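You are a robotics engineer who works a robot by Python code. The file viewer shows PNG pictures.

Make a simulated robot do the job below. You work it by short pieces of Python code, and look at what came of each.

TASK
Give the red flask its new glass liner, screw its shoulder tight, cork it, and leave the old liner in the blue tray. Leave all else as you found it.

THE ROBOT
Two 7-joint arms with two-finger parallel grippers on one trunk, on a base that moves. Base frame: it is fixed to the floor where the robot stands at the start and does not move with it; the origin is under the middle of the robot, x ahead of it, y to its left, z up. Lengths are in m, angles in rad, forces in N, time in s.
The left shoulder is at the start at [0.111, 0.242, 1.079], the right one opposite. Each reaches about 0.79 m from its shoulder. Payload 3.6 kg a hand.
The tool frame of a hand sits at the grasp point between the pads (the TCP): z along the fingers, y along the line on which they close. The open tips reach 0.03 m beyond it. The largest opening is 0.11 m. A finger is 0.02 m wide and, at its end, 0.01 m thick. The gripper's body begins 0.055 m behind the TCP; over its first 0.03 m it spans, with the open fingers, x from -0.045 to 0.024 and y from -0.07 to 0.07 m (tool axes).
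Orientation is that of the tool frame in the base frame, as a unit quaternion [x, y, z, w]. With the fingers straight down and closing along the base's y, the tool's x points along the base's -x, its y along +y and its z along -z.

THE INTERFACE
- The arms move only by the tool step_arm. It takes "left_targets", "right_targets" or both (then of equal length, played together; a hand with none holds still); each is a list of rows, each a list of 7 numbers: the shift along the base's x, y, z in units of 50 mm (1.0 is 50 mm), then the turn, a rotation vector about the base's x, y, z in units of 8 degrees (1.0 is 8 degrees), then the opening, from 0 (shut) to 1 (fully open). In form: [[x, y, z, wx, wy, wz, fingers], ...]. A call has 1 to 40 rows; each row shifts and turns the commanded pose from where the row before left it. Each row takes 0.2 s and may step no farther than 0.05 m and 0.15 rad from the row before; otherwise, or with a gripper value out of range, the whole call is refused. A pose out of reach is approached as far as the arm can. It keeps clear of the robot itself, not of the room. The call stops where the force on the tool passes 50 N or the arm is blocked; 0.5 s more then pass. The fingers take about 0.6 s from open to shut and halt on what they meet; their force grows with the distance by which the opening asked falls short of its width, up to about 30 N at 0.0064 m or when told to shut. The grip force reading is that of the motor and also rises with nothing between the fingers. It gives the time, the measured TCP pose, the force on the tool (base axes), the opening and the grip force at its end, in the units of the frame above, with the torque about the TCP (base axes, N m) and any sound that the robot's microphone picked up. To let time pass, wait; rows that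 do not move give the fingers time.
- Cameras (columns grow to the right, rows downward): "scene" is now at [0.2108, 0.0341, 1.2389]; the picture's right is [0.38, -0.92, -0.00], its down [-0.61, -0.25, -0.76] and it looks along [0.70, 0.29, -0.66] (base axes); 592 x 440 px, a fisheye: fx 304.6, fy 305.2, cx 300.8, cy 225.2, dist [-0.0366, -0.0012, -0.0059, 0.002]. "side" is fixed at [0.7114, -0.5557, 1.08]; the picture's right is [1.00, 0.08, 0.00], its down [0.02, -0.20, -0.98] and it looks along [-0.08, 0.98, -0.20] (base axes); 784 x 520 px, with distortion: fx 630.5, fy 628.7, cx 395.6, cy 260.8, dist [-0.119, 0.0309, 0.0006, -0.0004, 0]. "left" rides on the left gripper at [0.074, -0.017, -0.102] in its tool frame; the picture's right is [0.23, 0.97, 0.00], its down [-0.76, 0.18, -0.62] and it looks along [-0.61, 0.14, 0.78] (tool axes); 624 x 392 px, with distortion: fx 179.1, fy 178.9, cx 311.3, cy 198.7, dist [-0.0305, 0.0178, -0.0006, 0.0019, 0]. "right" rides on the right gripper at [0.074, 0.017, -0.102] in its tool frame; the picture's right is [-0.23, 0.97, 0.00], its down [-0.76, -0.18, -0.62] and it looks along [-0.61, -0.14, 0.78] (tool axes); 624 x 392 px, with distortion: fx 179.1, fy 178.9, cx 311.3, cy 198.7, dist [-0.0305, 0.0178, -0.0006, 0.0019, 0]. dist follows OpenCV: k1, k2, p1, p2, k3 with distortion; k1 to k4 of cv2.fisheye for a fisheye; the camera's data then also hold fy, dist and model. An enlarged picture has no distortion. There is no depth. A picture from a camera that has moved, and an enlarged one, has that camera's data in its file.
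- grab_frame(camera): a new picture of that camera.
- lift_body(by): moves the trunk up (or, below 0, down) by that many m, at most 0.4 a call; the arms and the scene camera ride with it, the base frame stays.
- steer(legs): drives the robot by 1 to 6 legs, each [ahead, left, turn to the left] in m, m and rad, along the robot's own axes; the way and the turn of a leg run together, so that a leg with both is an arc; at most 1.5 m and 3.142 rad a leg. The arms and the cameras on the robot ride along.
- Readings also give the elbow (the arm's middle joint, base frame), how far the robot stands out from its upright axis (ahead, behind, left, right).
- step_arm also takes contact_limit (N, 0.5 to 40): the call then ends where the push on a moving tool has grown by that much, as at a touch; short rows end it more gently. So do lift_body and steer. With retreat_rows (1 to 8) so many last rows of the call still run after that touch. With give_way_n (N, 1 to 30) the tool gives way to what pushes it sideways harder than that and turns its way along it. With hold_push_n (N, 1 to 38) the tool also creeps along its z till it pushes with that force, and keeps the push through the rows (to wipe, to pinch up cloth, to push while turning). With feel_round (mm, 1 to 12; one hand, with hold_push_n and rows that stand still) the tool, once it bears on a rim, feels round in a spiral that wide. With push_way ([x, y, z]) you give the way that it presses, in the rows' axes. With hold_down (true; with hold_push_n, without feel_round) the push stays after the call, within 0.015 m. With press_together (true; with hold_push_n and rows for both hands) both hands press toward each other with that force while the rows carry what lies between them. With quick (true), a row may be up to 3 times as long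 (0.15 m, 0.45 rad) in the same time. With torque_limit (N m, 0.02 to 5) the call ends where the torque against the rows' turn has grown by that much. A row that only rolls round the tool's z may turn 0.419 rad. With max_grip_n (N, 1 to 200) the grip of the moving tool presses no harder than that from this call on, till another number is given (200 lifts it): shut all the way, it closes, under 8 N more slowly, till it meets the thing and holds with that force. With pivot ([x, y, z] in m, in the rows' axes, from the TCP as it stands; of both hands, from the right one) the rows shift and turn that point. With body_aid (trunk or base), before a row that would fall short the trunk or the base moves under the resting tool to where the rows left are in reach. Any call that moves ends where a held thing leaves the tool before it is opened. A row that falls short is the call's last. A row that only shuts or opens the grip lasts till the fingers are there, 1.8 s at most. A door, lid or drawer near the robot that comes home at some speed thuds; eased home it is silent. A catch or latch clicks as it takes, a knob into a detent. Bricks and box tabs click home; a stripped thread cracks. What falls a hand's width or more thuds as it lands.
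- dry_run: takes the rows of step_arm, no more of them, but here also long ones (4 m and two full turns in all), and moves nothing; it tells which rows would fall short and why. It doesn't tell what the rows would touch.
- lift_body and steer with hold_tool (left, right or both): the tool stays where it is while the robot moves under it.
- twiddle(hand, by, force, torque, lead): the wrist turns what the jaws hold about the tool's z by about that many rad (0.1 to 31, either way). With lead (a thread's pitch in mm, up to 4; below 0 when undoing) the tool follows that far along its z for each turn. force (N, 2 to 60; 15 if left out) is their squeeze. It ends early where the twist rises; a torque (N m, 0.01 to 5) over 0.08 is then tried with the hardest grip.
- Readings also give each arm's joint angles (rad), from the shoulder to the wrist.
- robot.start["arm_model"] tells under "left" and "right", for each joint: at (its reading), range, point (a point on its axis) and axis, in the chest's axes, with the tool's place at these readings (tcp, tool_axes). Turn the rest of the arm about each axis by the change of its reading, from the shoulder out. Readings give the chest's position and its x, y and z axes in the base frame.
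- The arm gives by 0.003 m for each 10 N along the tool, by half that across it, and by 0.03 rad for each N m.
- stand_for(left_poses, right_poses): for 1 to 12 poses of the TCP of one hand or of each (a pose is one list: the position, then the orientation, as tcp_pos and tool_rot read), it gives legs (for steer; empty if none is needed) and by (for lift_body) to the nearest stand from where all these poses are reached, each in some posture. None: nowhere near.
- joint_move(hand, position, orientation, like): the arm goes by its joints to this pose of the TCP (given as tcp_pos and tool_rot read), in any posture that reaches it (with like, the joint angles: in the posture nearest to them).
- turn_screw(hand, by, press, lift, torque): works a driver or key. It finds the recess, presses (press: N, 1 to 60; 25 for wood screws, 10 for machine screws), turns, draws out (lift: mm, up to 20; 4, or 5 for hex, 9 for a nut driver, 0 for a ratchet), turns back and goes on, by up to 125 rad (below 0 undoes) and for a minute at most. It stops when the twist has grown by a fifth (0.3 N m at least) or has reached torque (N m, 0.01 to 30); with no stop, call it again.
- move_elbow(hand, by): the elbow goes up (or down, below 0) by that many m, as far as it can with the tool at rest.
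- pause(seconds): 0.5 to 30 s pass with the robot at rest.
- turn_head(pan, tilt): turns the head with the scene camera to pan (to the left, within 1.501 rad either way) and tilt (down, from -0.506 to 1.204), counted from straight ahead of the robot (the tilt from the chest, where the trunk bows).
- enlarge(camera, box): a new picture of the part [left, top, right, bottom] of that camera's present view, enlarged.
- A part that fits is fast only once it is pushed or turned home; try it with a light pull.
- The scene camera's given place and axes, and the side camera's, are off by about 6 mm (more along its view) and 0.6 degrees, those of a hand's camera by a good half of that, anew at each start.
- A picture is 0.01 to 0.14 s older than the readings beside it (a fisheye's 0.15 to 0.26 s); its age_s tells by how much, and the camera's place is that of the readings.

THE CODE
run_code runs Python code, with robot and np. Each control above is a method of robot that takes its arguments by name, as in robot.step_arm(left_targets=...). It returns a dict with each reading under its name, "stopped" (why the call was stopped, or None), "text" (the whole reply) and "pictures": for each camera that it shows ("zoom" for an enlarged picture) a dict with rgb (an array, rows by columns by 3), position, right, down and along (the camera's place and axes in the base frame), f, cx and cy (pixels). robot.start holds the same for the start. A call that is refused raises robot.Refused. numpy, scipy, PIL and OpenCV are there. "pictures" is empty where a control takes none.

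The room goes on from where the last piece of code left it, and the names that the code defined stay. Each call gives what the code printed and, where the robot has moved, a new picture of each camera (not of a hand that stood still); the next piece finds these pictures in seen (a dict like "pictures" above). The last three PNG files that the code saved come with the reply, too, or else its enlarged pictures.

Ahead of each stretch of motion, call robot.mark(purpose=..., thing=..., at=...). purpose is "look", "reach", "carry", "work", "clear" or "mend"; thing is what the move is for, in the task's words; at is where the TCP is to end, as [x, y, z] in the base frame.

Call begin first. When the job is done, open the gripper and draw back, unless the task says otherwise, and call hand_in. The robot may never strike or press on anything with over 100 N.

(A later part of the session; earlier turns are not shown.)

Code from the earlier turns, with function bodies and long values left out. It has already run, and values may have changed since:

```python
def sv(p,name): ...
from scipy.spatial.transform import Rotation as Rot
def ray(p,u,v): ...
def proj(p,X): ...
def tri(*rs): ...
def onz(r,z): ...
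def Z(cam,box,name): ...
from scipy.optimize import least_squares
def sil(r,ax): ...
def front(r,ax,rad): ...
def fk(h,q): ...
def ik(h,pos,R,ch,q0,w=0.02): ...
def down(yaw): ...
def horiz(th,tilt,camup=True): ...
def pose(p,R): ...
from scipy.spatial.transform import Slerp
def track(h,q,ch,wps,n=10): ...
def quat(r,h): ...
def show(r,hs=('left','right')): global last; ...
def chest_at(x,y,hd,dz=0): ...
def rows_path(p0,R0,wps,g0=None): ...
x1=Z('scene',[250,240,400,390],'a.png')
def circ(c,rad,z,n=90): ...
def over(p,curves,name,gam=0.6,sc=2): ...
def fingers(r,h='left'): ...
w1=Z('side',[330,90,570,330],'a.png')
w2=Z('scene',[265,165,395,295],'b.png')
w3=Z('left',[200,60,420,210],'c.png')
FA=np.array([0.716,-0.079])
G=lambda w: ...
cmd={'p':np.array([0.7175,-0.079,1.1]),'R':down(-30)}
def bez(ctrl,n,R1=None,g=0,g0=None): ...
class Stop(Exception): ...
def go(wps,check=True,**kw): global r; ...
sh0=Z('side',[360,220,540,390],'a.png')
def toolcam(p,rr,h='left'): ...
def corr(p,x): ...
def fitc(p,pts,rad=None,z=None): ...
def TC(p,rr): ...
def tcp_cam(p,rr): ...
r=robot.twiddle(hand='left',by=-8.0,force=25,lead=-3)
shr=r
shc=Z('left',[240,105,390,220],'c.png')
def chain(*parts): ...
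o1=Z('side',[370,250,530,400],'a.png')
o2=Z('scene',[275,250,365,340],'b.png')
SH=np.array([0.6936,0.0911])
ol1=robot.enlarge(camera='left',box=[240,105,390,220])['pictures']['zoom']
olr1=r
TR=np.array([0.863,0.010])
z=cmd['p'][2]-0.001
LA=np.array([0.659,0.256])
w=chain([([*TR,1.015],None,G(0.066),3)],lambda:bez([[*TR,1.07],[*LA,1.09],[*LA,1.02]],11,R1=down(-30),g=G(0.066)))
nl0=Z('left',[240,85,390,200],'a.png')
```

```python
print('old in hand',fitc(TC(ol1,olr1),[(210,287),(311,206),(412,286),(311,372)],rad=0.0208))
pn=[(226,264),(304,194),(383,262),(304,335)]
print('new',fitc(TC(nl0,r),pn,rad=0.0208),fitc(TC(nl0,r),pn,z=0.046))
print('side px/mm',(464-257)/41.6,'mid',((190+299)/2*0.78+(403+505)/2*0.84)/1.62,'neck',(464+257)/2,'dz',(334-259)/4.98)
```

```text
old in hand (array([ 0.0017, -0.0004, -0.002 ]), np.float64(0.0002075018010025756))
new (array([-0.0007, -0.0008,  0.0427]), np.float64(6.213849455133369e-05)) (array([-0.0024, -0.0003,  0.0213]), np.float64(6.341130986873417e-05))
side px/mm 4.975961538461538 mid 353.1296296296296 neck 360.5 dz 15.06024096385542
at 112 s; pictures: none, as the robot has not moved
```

```python
LA=LA+[0.0015,-0.0012]
robot.mark(purpose='reach',thing='new liner',at=[*LA,0.974])
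go([([*LA,0.99],None,G(0.06),2),([*LA,0.974],None,G(0.054),2),([*LA,0.974],None,0,1)],max_grip_n=18)
robot.mark(purpose='carry',thing='new liner',at=[*FA,1.16])
w=chain([([*LA,0.985],None,0,2),([*LA,1.02],None,0,3)],lambda:bez([[*LA,1.14],[0.70,0.12,1.185],[0.715,-0.05,1.18],[0.715,-0.0795,1.163]],15))
print(np.array([a[0] for a in w]))
go(w)
n2=Z('side',[350,260,550,400],'a.png');n3=Z('scene',[275,250,365,340],'b.png');n4=Z('left',[240,65,390,220],'c.png')
```

```text
t 113.8 stopped: None
left [0.6604 0.2537 0.9726] z [-0.0053  0.0035 -1.    ] y [0.4986 0.8668 0.0004] F [-0.8, -0.1, 1.8] M [-0.03, 0.0, 0.01] gap 0.0413 17.4 
   q [2.253, 1.756, -2.105, 2.274, 2.154, -1.997, 0.935] elb [0.4386, 0.4406, 1.1486]
   left joints allow a turn about the tool's z of : [4.014, -2.094]
   right [0.7062, -0.0785, 0.8421] [0.6, -1.7, 1.4] [0.01, -0.03, 0.01] 0.0954
[[ 0.6605  0.2548  0.985 ]
 [ 0.6605  0.2548  1.02  ]
 [ 0.6607  0.2542  1.0324]
 [ 0.662   0.2495  1.0566]
 [ 0.6654  0.2366  1.0844]
 [ 0.6701  0.2171  1.1078]
 [ 0.6756  0.1931  1.1265]
 [ 0.6812  0.1664  1.141 ]
 [ 0.6868  0.138   1.1521]
 [ 0.6921  0.1087  1.1604]
 [ 0.6971  0.0788  1.1665]
 [ 0.7017  0.0484  1.1705]
 [ 0.7059  0.0179  1.1728]
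 [ 0.7096 -0.0128  1.1731]
 [ 0.7127 -0.0436  1.1712]
 [ 0.7146 -0.0679  1.1672]
 [ 0.715  -0.0795  1.163 ]]
t 118.3 stopped: None
left [ 0.7151 -0.0793  1.162 ] z [-0.0053  0.0035 -1.    ] y [0.4986 0.8668 0.0004] F [-0.5, -0.4, -2.9] M [0.01, 0.02, -0.01] gap 0.0414 17.2 
   q [2.25, 0.539, -1.7, 1.745, 2.712, -2.016, 1.595] elb [0.6534, 0.2007, 1.3187]
   left joints allow a turn about the tool's z of : [5.061, -1.92]
   right [0.7063, -0.0784, 0.8421] [-0.6, 1.0, 0.4] [0.04, -0.03, 0.0] 0.0954
at 118 s; pictures: scene, left, side, a.png, b.png, c.png
```

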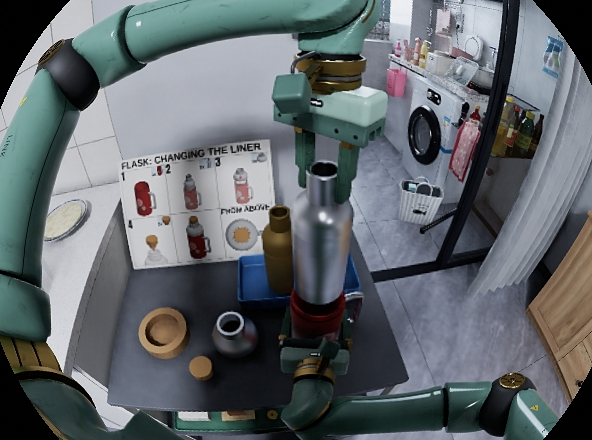

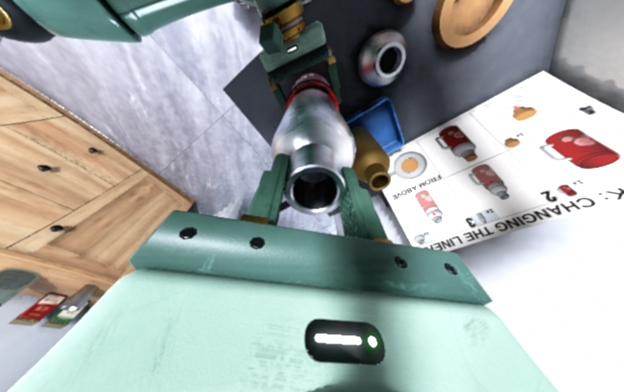

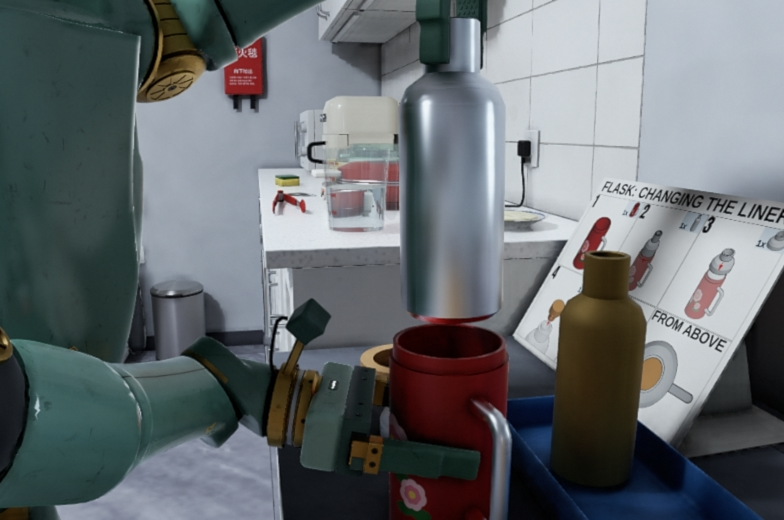

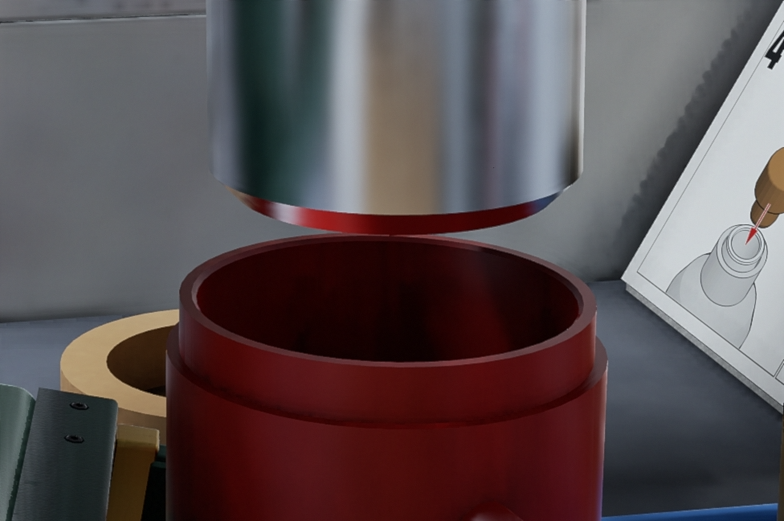

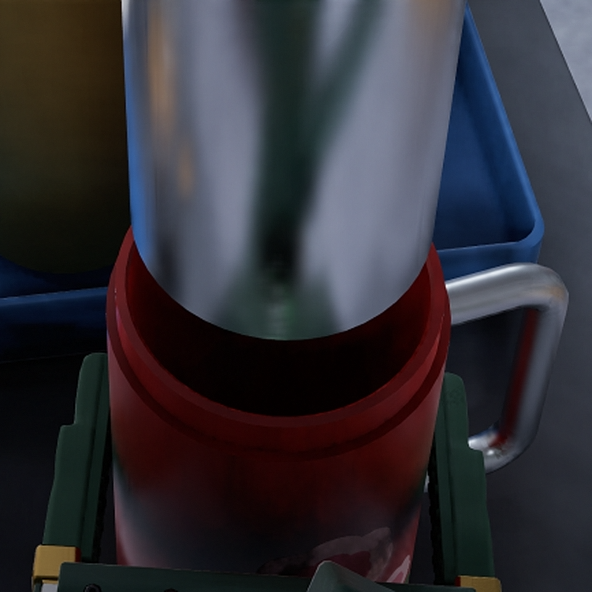

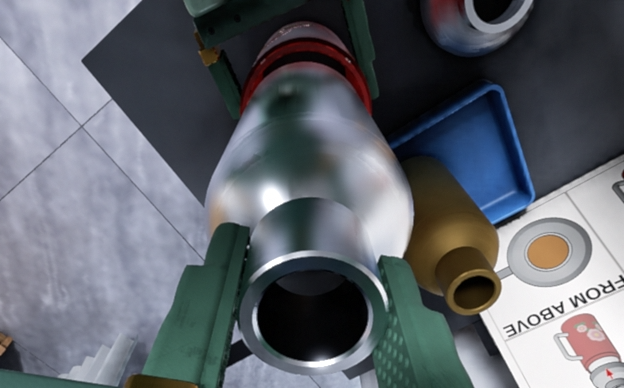

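```python
def axis(ptsl):
    rs=[ray(*b) for b in ptsl]
    f=least_squares(lambda x:[sil(rs[0],x)[0]+sil(rs[1],x)[0],sil(rs[2],x)[0]+sil(rs[3],x)[0]],FA)
    return f.x,[tuple(np.round(sil(a,f.x),4)) for a in rs]
print('rim',axis([(n2,180,293),(n2,597,302),(n3,112,290),(n3,447,300)]))
print('liner',axis([(n2,209,165),(n2,583,170),(n3,132,215),(n3,436,225)]))
print('liner up',axis([(n2,207,5),(n2,587,5),(n3,122,5),(n3,466,5)]))
```

```text
rim (array([ 0.7175, -0.0787]), [(np.float64(-0.0447), np.float64(0.9176)), (np.float64(0.0447), np.float64(0.9183)), (np.float64(-0.0455), np.float64(0.9226)), (np.float64(0.0455), np.float64(0.9304))])
liner (array([ 0.7186, -0.0787]), [(np.float64(-0.0396), np.float64(0.9461)), (np.float64(0.0396), np.float64(0.9471)), (np.float64(-0.0398), np.float64(0.9525)), (np.float64(0.0398), np.float64(0.9582))])
liner up (array([ 0.7182, -0.0777]), [(np.float64(-0.0397), np.float64(0.9808)), (np.float64(0.0397), np.float64(0.9823)), (np.float64(-0.04), np.float64(1.0318)), (np.float64(0.04), np.float64(1.0395))])
at 118 s; pictures: none, as the robot has not moved
```

```python
robot.mark(purpose='carry',thing='new liner',at=[0.7145,-0.0795,0.979])
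go([([0.714,-0.0795,1.153],None,0,2),([0.7143,-0.0797,0.988],None,0,28),([0.7143,-0.0797,0.974],None,0,9)],contact_limit=5)
a=Z('side',[370,250,530,400],'a.png')
```

```text
t 127.4 stopped: stopped in row 38 (left hand): the force on the tool changed by as much as was asked; the commanded pose now lies on the row's line, as far along as the tool got
left [ 0.7141 -0.0789  0.9773] z [-0.0023  0.0068 -1.    ] y [0.4969 0.8678 0.0048] F [3.0, 1.3, -1.3] M [0.02, -0.07, 0.0] gap 0.0414 17.2 
   q [1.838, 0.579, -1.747, 1.908, 2.155, -1.728, 1.581] elb [0.6833, 0.2078, 1.2057]
   left joints allow a turn about the tool's z of : [5.236, -1.92]
   stopped in row 38 (left hand) : the force on the tool changed by as much as was asked; the commanded pose now lies on the row's line, as far along as the tool got
   right [0.7062, -0.0785, 0.8421] [-1.3, -0.2, 3.2] [0.02, -0.07, -0.03] 0.0954
at 127 s; pictures: scene, left, side, a.png
```

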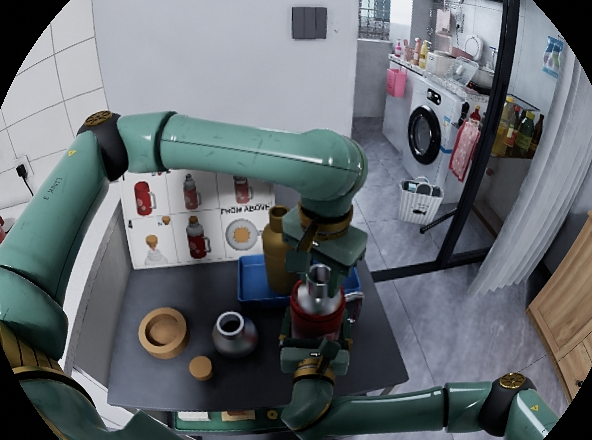

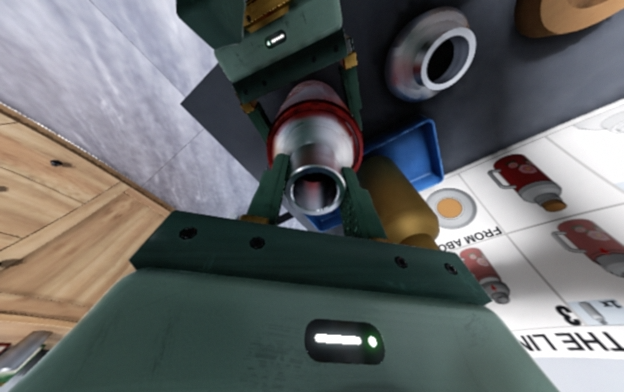

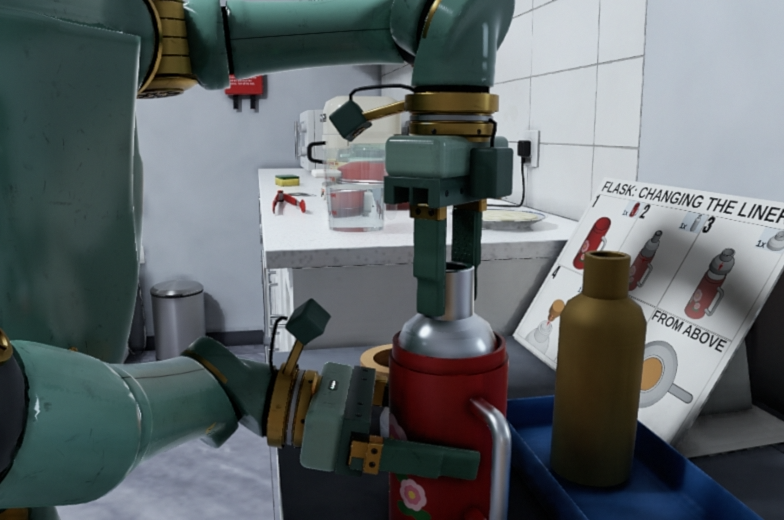

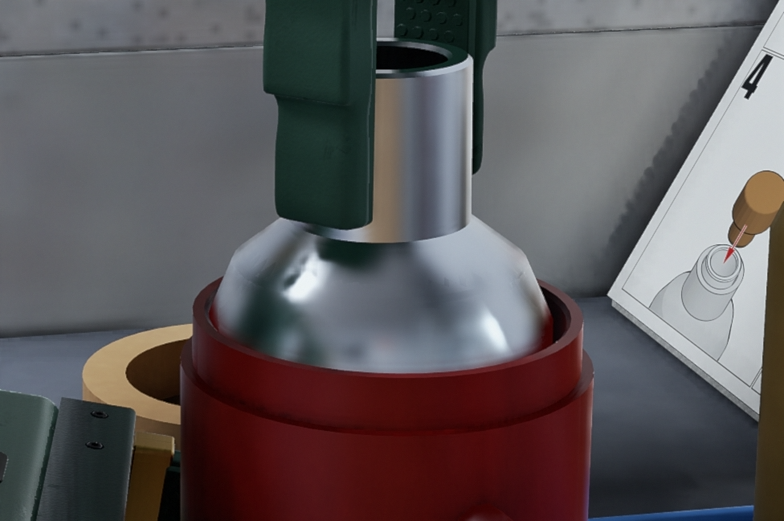

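```python
robot.mark(purpose='work',thing='new liner',at=[*FA,0.9755])
go([([0.716,-0.0792,cmd['p'][2]-0.002],None,0,2),([0.716,-0.0792,cmd['p'][2]-0.002],None,0,2)])
a=Z('side',[370,250,530,400],'a.png');b=Z('scene',[275,250,365,340],'b.png')
```

```text
t 128.2 stopped: None
left [ 0.7144 -0.0801  0.9768] z [-0.0043  0.0073 -1.    ] y [0.4969 0.8678 0.0043] F [1.0, -0.2, 3.1] M [0.08, 0.05, -0.01] gap 0.0414 17.1 
   q [1.836, 0.578, -1.747, 1.901, 2.159, -1.73, 1.574] elb [0.6869, 0.2054, 1.2072]
   left_mean force : [0.85, 0.01, 3.13]
   right_mean force : [0.08, -0.01, 2.51]
   left joints allow a turn about the tool's z of : [5.236, -1.92]
   right [0.7062, -0.0785, 0.8421] [-0.4, 0.2, 2.2] [0.03, -0.03, 0.01] 0.0954
at 128 s; pictures: scene, side, a.png, b.png
```

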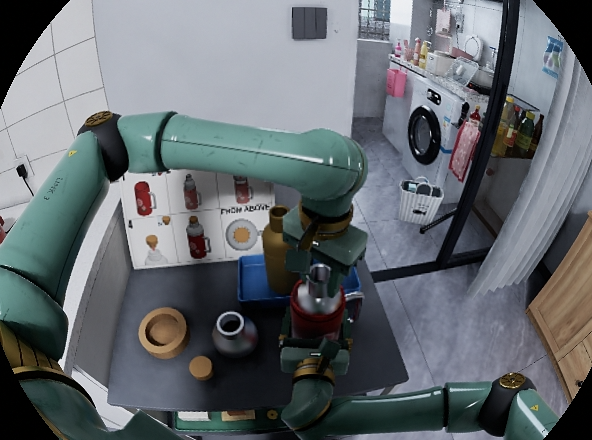

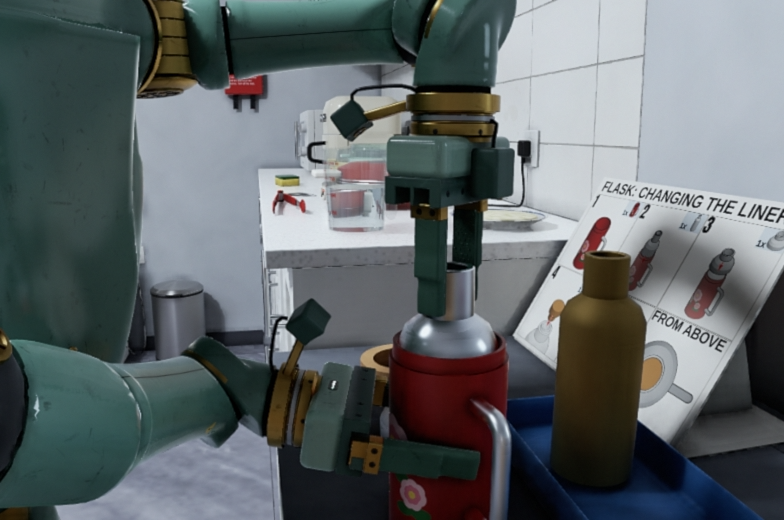

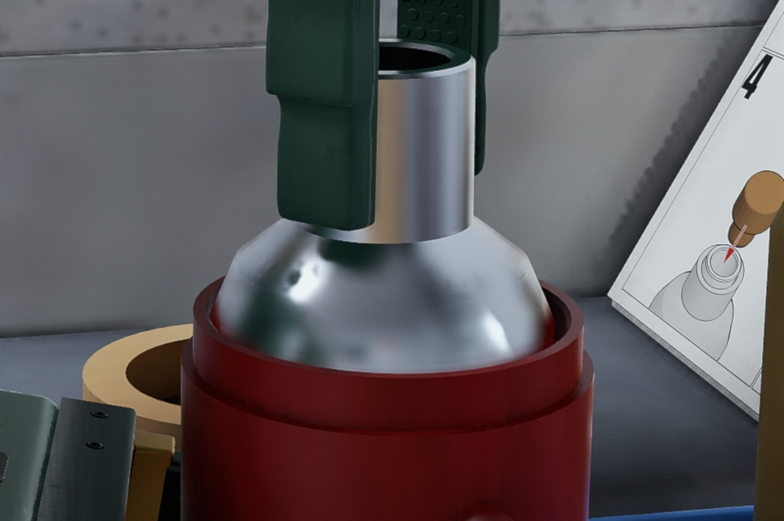

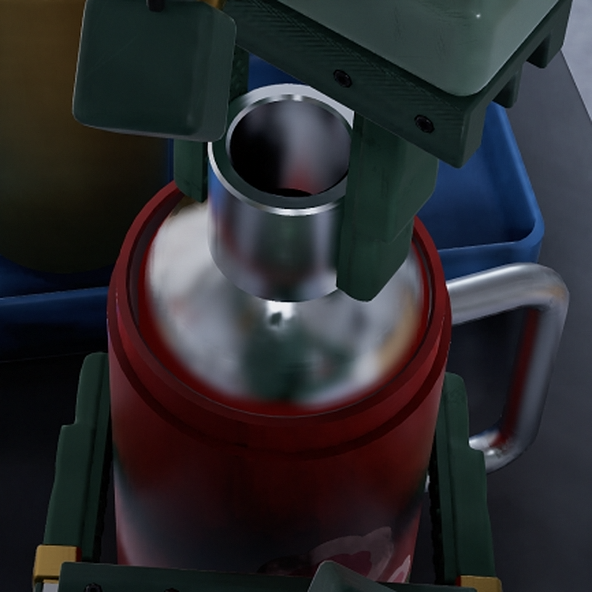

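```python
robot.mark(purpose='clear',thing='new liner',at=[*FA,1.02])
go([(cmd['p'].copy(),None,G(0.072),1)])
cmd['p']=np.array([0.7153,-0.0795,r['left_tcp_pos'][2]]);cmd['R']=Slerp([0,1],Rot.concatenate([down(-30),quat(r,'left')]))(0.8)
robot.mark(purpose='reach',thing='shoulder',at=[*SH,0.829])
w=chain([([*FA,1.02],None,G(0.074),3)],lambda:bez([[*FA,1.08],[*SH,1.04],[*SH,0.865]],11,R1=down(-25),g=G(0.074)),[([*SH,0.829],None,G(0.074),3)])
go(w)
a=Z('side',[370,250,530,400],'a.png');b=Z('scene',[275,250,365,340],'b.png');s2=Z('left',[240,105,390,220],'c.png')
```

```text
t 129.3 stopped: None
left [ 0.7144 -0.0802  0.9769] z [-0.0067  0.0059 -1.    ] y [0.4969 0.8678 0.0018] F [-0.6, -0.2, 0.7] M [0.03, 0.0, 0.02] gap 0.0723 0.1 
   q [1.836, 0.578, -1.747, 1.901, 2.162, -1.73, 1.573] elb [0.6869, 0.2054, 1.2072]
   left_mean force : [0.14, 0.06, -0.51]
   right_mean force : [0.02, 0.11, 2.17]
   left joints allow a turn about the tool's z of : [5.236, -1.92]
   right [0.7062, -0.0785, 0.8421] [0.4, 0.3, 2.4] [0.03, -0.02, -0.08] 0.0954
t 133.0 stopped: None
left [0.6925 0.0894 0.8265] z [-0.0013 -0.0059 -1.    ] y [ 0.4255  0.9049 -0.0059] F [-0.3, 0.6, 0.7] M [-0.02, 0.01, -0.02] gap 0.0723 0.0 
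   q [1.475, 1.08, -1.848, 2.089, 1.614, -1.424, 1.318] elb [0.6075, 0.3426, 1.1293]
   left joints allow a turn about the tool's z of : [4.189, -1.571]
   right [0.7062, -0.0786, 0.8421] [-0.8, 0.0, 1.4] [0.04, -0.01, 0.01] 0.0954
at 133 s; pictures: scene, left, side, a.png, b.png, c.png
```

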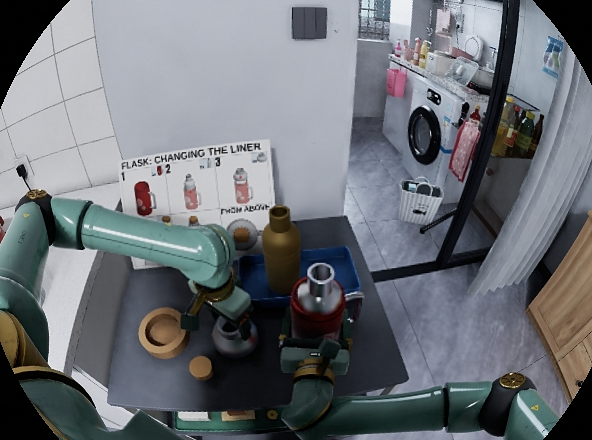

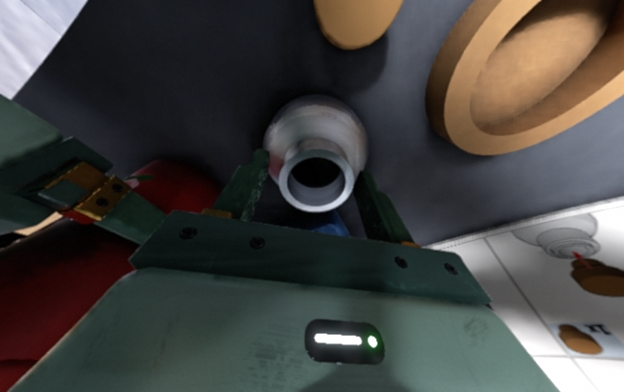

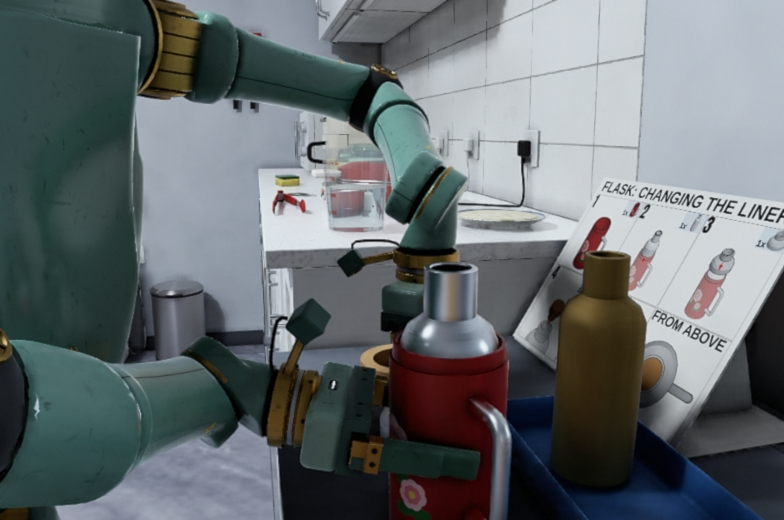

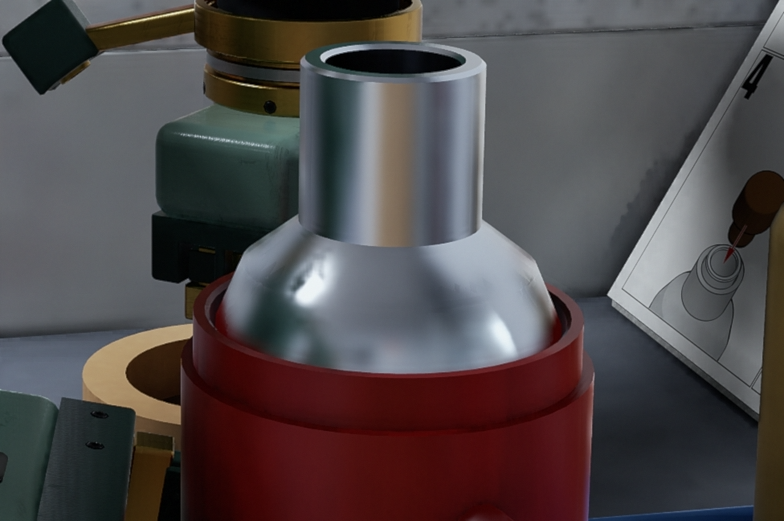

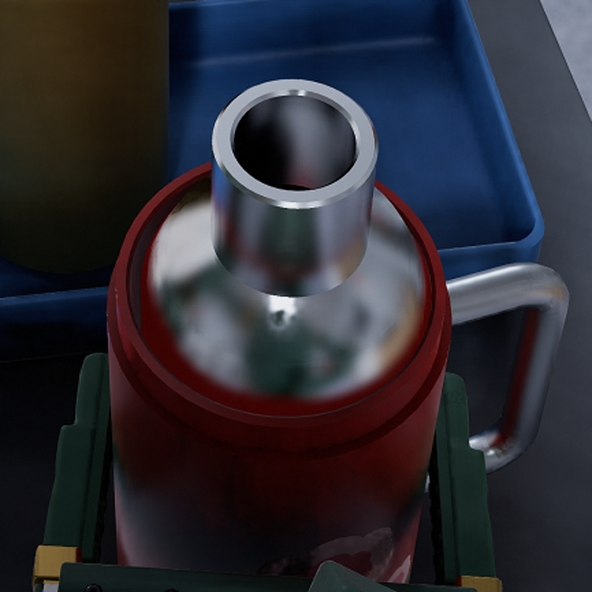

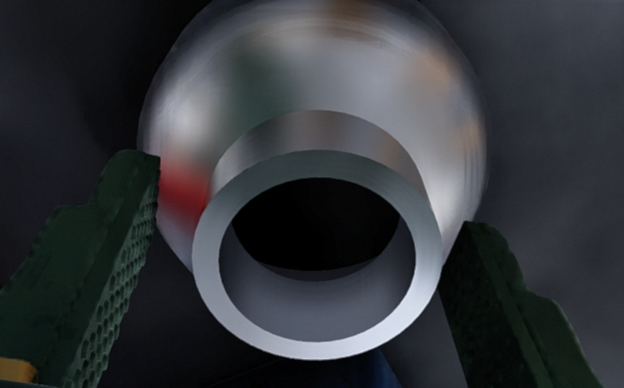

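```python
ps=[(192,255),(317,150),(442,256),(317,361)]
print('now',fitc(TC(s2,r),ps,rad=0.0277),fitc(TC(s2,r),ps,z=0.008))
print('as it came off',fitc(TC(shc,shr),[(190,243),(312,140),(435,245),(312,349)],rad=0.0277))
print('liner neck',axis([(a,300,70),(a,487,72),(b,211,143),(b,380,146)]))
print('old neck',axis([(o1,297,68),(o1,482,70),(o2,205,147),(o2,372,150)]))
```

```text
now (array([0.0006, 0.0019, 0.0102]), np.float64(0.00011372172590335544)) (array([0.0021, 0.0015, 0.0272]), np.float64(0.00011178620129310979))
as it came off (array([0.0006, 0.0003, 0.0141]), np.float64(7.790219983790092e-05))
liner neck (array([ 0.7176, -0.0808]), [(np.float64(-0.0209), np.float64(0.9742)), (np.float64(0.0209), np.float64(0.9746)), (np.float64(-0.0212), np.float64(0.9804)), (np.float64(0.0212), np.float64(0.9845))])
old neck (array([ 0.7168, -0.0789]), [(np.float64(-0.0208), np.float64(0.9742)), (np.float64(0.0208), np.float64(0.9746)), (np.float64(-0.021), np.float64(0.9802)), (np.float64(0.021), np.float64(0.984))])
at 133 s; pictures: none, as the robot has not moved
```

```python
cmd['p']=np.array([0.6928,0.0897,0.8272]);cmd['R']=Slerp([0,1],Rot.concatenate([down(-25),quat(r,'left')]))(0.6)
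robot.mark(purpose='carry',thing='shoulder',at=[*FA,1.0])
go([([*SH,0.828],down(-25),G(0.064),1),([*SH,0.828],None,0,1)],max_grip_n=200)
w=chain([([*SH,0.85],None,0,2)],lambda:bez([[*SH,1.03],[0.70,0.05,1.12],[0.716,-0.08,1.115],[0.716,-0.08,1.066]],14,R1=down(-30)),[([0.716,-0.08,1.022],None,0,4)])
print(np.array([a[0] for a in w]))
go(w)
a=Z('side',[350,215,550,385],'a.png');b=Z('scene',[275,235,365,325],'b.png');s3=Z('left',[240,105,390,220],'c.png')
```

```text
t 134.0 stopped: None
left [0.693  0.0913 0.8295] z [-0.0015  0.0024 -1.    ] y [0.4237 0.9058 0.0015] F [-0.7, 0.3, 0.3] M [0.02, 0.01, -0.02] gap 0.0534 30.1 
   q [1.478, 1.082, -1.848, 2.087, 1.62, -1.435, 1.318] elb [0.6036, 0.3459, 1.1317]
   left joints allow a turn about the tool's z of : [4.189, -1.571]
   right [0.7062, -0.0785, 0.8421] [-0.1, -0.8, 1.5] [0.03, -0.03, -0.01] 0.0954
[[ 0.6936  0.0911  0.85  ]
 [ 0.6936  0.091   0.8618]
 [ 0.6937  0.0904  0.8855]
 [ 0.694   0.0886  0.915 ]
 [ 0.6945  0.0852  0.9444]
 [ 0.6952  0.0799  0.9735]
 [ 0.6964  0.0718  1.002 ]
 [ 0.6979  0.0603  1.0292]
 [ 0.7001  0.0445  1.054 ]
 [ 0.7028  0.0237  1.0748]
 [ 0.7061 -0.0017  1.0895]
 [ 0.7098 -0.0302  1.0959]
 [ 0.7134 -0.0591  1.0918]
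 [ 0.7156 -0.0771  1.0773]
 [ 0.716  -0.08    1.066 ]
 [ 0.716  -0.08    1.022 ]]
t 138.5 stopped: None
left [ 0.7179 -0.0766  1.0239] z [ 0.0024  0.0014 -1.    ] y [0.4969 0.8678 0.0024] F [-0.3, -0.2, -0.9] M [-0.04, 0.03, -0.01] gap 0.0534 30.3 
   q [1.943, 0.59, -1.726, 1.899, 2.288, -1.787, 1.576] elb [0.6792, 0.2083, 1.236]
   left joints allow a turn about the tool's z of : [5.236, -2.094]
   right [0.7062, -0.0785, 0.8421] [-0.6, 0.2, 2.0] [-0.02, -0.01, 0.02] 0.0954
at 138 s; pictures: scene, left, side, a.png, b.png, c.png
```

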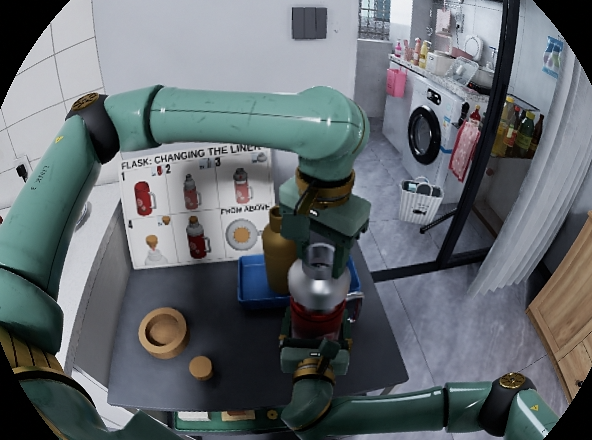

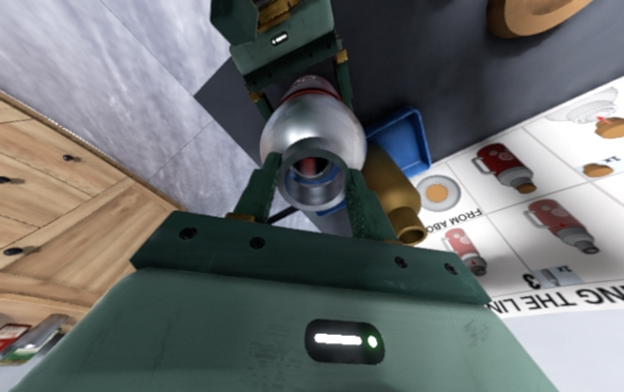

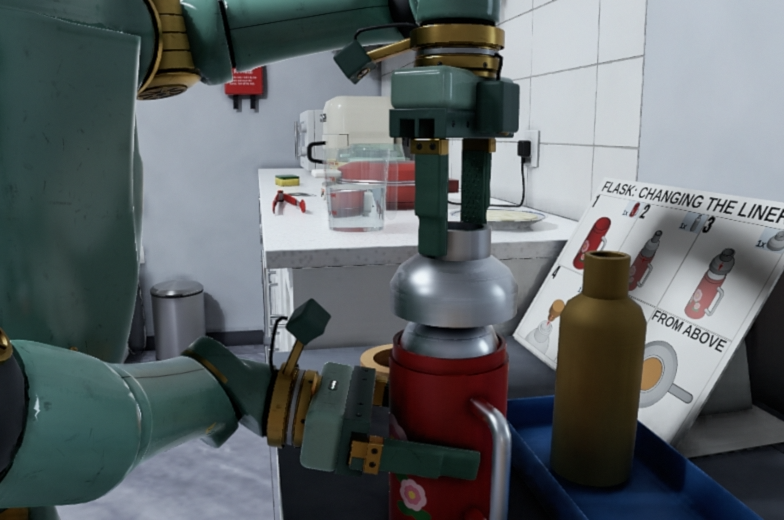

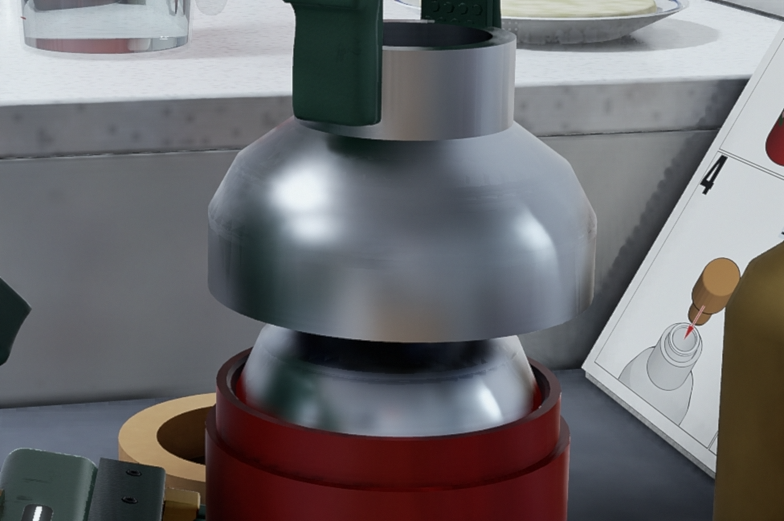

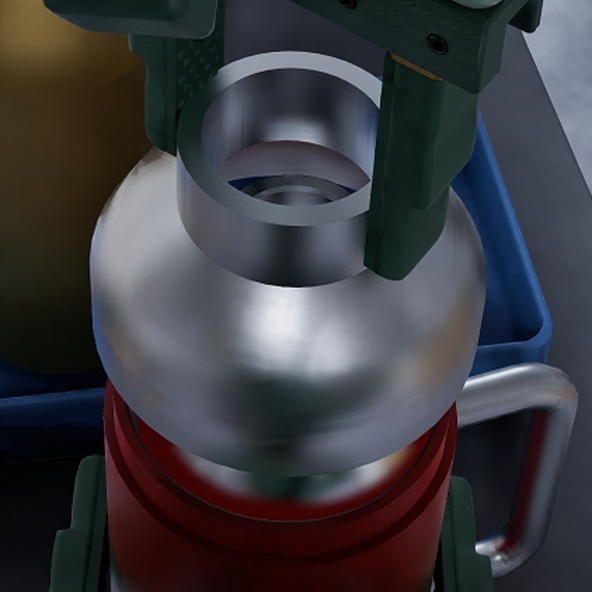

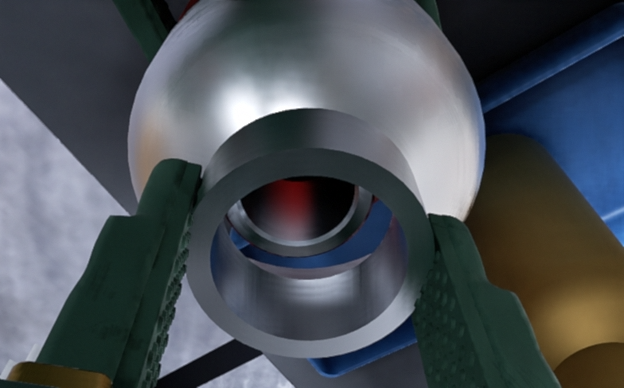

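```python
print('skirt',axis([(a,208,220),(a,597,228),(b,90,268),(b,486,275)]))
print('skirt low',axis([(a,209,282),(a,594,290),(b,93,320),(b,480,330)]))
print('rim',axis([(a,217,380),(a,561,388),(b,108,390),(b,456,400)]))
print('neck',sil(ray(a,516,38),[0.72,-0.076]),sil(ray(b,177,140),[0.72,-0.076]))
print('orig skirt',axis([(w1,250,533),(w1,527,540),(w2,108,590),(w2,372,590)]), axis([(sh0,199,345),(sh0,582,352),(x1,159,185),(x1,360,188)]))
```

```text
skirt (array([ 0.72  , -0.0784]), [(np.float64(-0.0495), np.float64(0.9606)), (np.float64(0.0495), np.float64(0.9608)), (np.float64(-0.0492), np.float64(0.9712)), (np.float64(0.0492), np.float64(0.98))])
skirt low (array([ 0.72  , -0.0789]), [(np.float64(-0.0493), np.float64(0.9442)), (np.float64(0.0493), np.float64(0.9447)), (np.float64(-0.0495), np.float64(0.9503)), (np.float64(0.0495), np.float64(0.9587))])
rim (array([ 0.7174, -0.0791]), [(np.float64(-0.0446), np.float64(0.9176)), (np.float64(0.0446), np.float64(0.9181)), (np.float64(-0.0461), np.float64(0.923)), (np.float64(0.0461), np.float64(0.9312))])
neck (np.float64(0.027989631730786807), np.float64(1.0079900562626725)) (np.float64(-0.025135496664781393), np.float64(1.0137869908630954))
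orig skirt (array([ 0.7171, -0.079 ]), [(np.float64(-0.0509), np.float64(0.9206)), (np.float64(0.0509), np.float64(0.921)), (np.float64(-0.0498), np.float64(0.924)), (np.float64(0.0498), np.float64(0.9376))]) (array([ 0.7175, -0.0795]), [(np.float64(-0.0494), np.float64(0.9232)), (np.float64(0.0494), np.float64(0.9242)), (np.float64(-0.0494), np.float64(0.9298)), (np.float64(0.0494), np.float64(0.9407))])
at 138 s; pictures: none, as the robot has not moved
```

```python
XY=np.array([0.7135,-0.081])
robot.mark(purpose='carry',thing='shoulder',at=[0.7155,-0.0785,0.992])
go([([*XY,1.017],None,0,2),([*XY,0.984],None,0,13)],contact_limit=4)
a=Z('side',[360,220,540,390],'a.png');b=Z('scene',[275,250,365,340],'b.png');s3=Z('left',[240,105,390,220],'c.png')
```

```text
t 141.6 stopped: stopped in row 13 (left hand): the force on the tool changed by as much as was asked; the commanded pose now lies on the row's line, as far along as the tool got
left [ 0.7158 -0.0779  0.9956] z [ 0.0044  0.0009 -1.    ] y [0.4969 0.8678 0.003 ] F [-0.5, -0.4, -1.4] M [0.05, -0.02, 0.0] gap 0.0534 29.9 
   q [1.881, 0.588, -1.744, 1.913, 2.201, -1.742, 1.576] elb [0.6821, 0.2072, 1.2176]
   left joints allow a turn about the tool's z of : [5.236, -1.92]
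   stopped in row 13 (left hand) : the force on the tool changed by as much as was asked; the commanded pose now lies on the row's line, as far along as the tool got
   right [0.7062, -0.0785, 0.8421] [0.1, 0.0, 1.3] [0.0, -0.06, 0.01] 0.0954
at 142 s; pictures: scene, left, side, a.png, b.png, c.png
```

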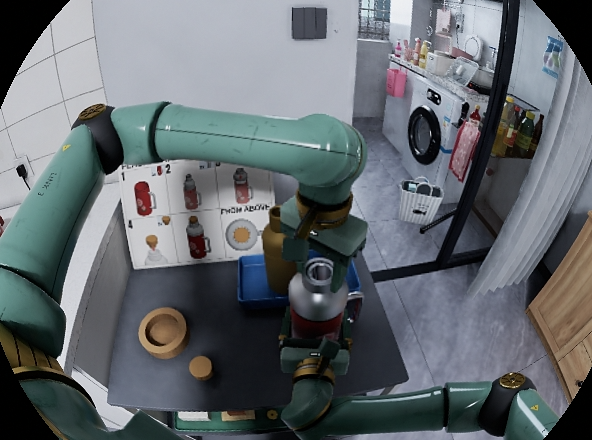

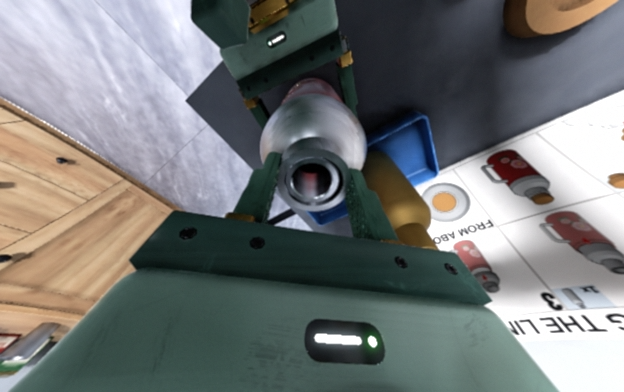

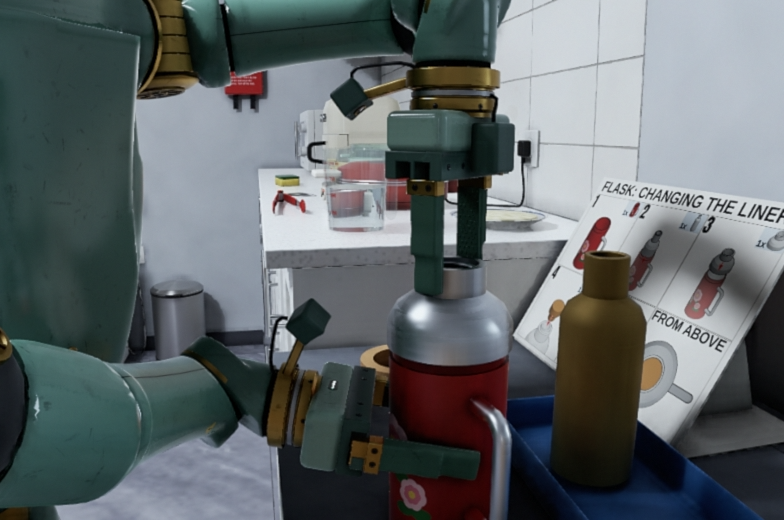

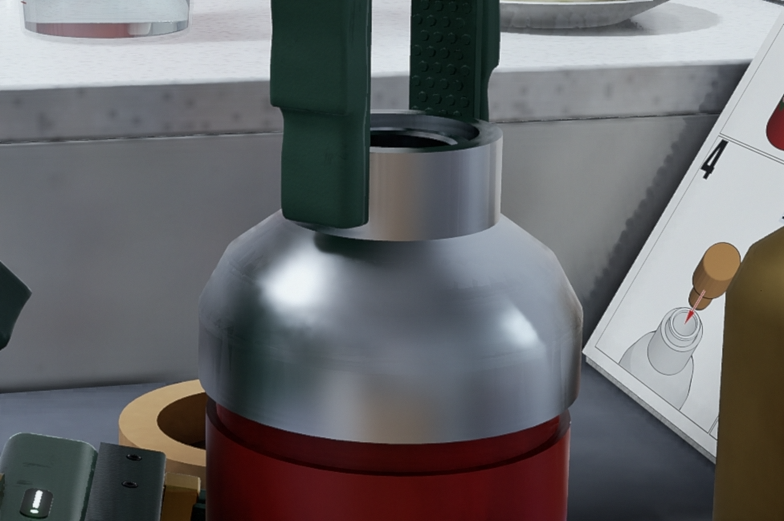

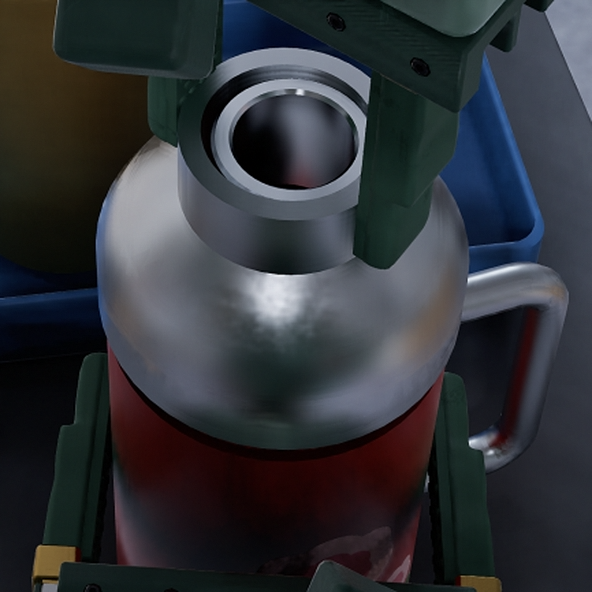

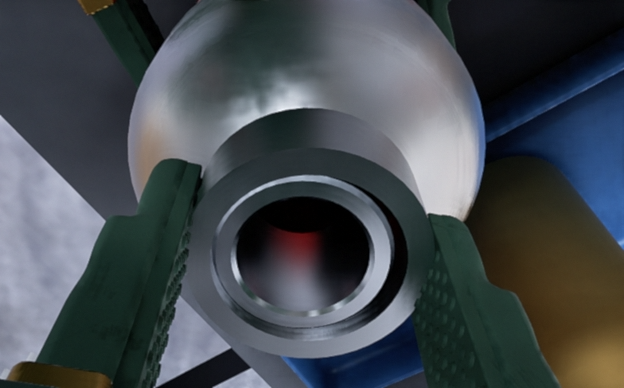

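```python
robot.mark(purpose='work',thing='shoulder',at=[0.716,-0.0785,0.986])
cmd['p']=np.array([0.7158,-0.0782,0.9956])
go([(cmd['p'].copy(),None,0,1),(cmd['p'].copy(),down(-120),0,8)],hold_push_n=5,torque_limit=0.5)
a=Z('side',[360,220,540,390],'a.png')
```

```text
t 143.9 stopped: None
left [ 0.716  -0.0786  0.9935] z [ 0.0037 -0.0025 -1.    ] y [ 0.8683 -0.4961  0.0045] F [2.2, -0.6, 5.0] M [0.04, 0.09, 0.06] gap 0.0534 29.9 
   q [1.672, 0.599, -1.494, 1.911, 2.203, -1.991, 0.129] elb [0.6838, 0.2091, 1.1678]
   left joints allow a turn about the tool's z of : [3.665, -3.491]
   right [0.706, -0.0785, 0.8421] [-1.3, 0.7, 1.9] [0.0, -0.07, 0.05] 0.0954
at 144 s; pictures: scene, left, side, a.png
```

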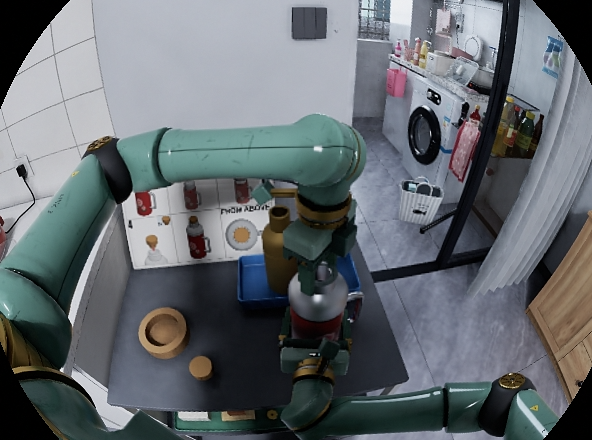

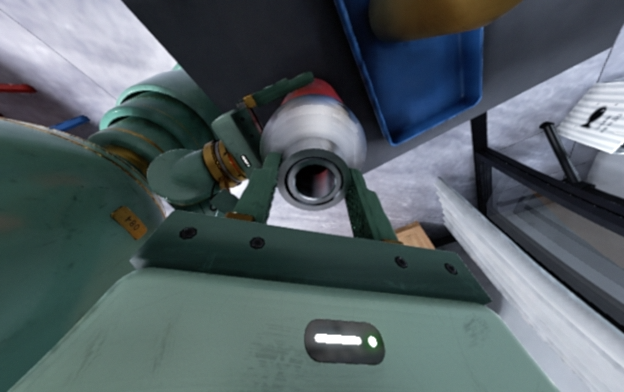

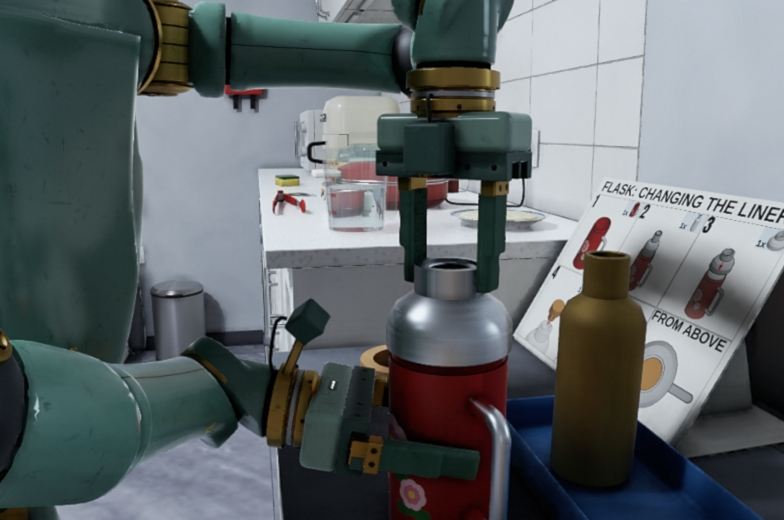

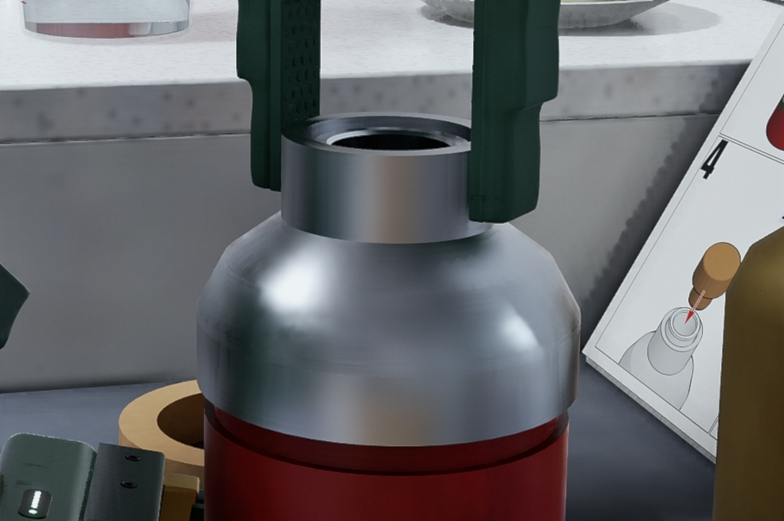

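```python
r=robot.twiddle(hand='left',by=15.7,force=25,lead=3); show(r)
a=Z('side',[360,220,540,390],'a.png')
```

```text
t 174.2 stopped: None
left [ 0.7158 -0.0776  0.9908] z [-0.0088  0.0111 -0.9999] y [-0.8682  0.496   0.0131] F [-0.4, -0.1, 0.3] M [0.03, 0.01, 0.02] gap 0.0682 0.1 
   q [1.48, 0.56, -1.274, 1.897, 2.251, -2.264, -2.869] elb [0.6812, 0.2027, 1.1206]
right [ 0.7065 -0.0785  0.8421] z [ 0.9855  0.0657 -0.1566] y [ 0.0668 -0.9978  0.0018] F [0.6, -1.1, 1.7] M [0.01, -0.07, -0.05] gap 0.0954 29.6 
   q [1.051, -0.028, -1.967, 1.546, -0.024, -1.761, -0.735] elb [0.4982, -0.36, 0.9764]
   left_mean force : [-0.46, 0.05, -1.88]
   right_mean force : [0.82, -0.1, 1.89]
   fingers rolled : 15.708
   strokes : 6
at 174 s; pictures: scene, left, side, a.png
```

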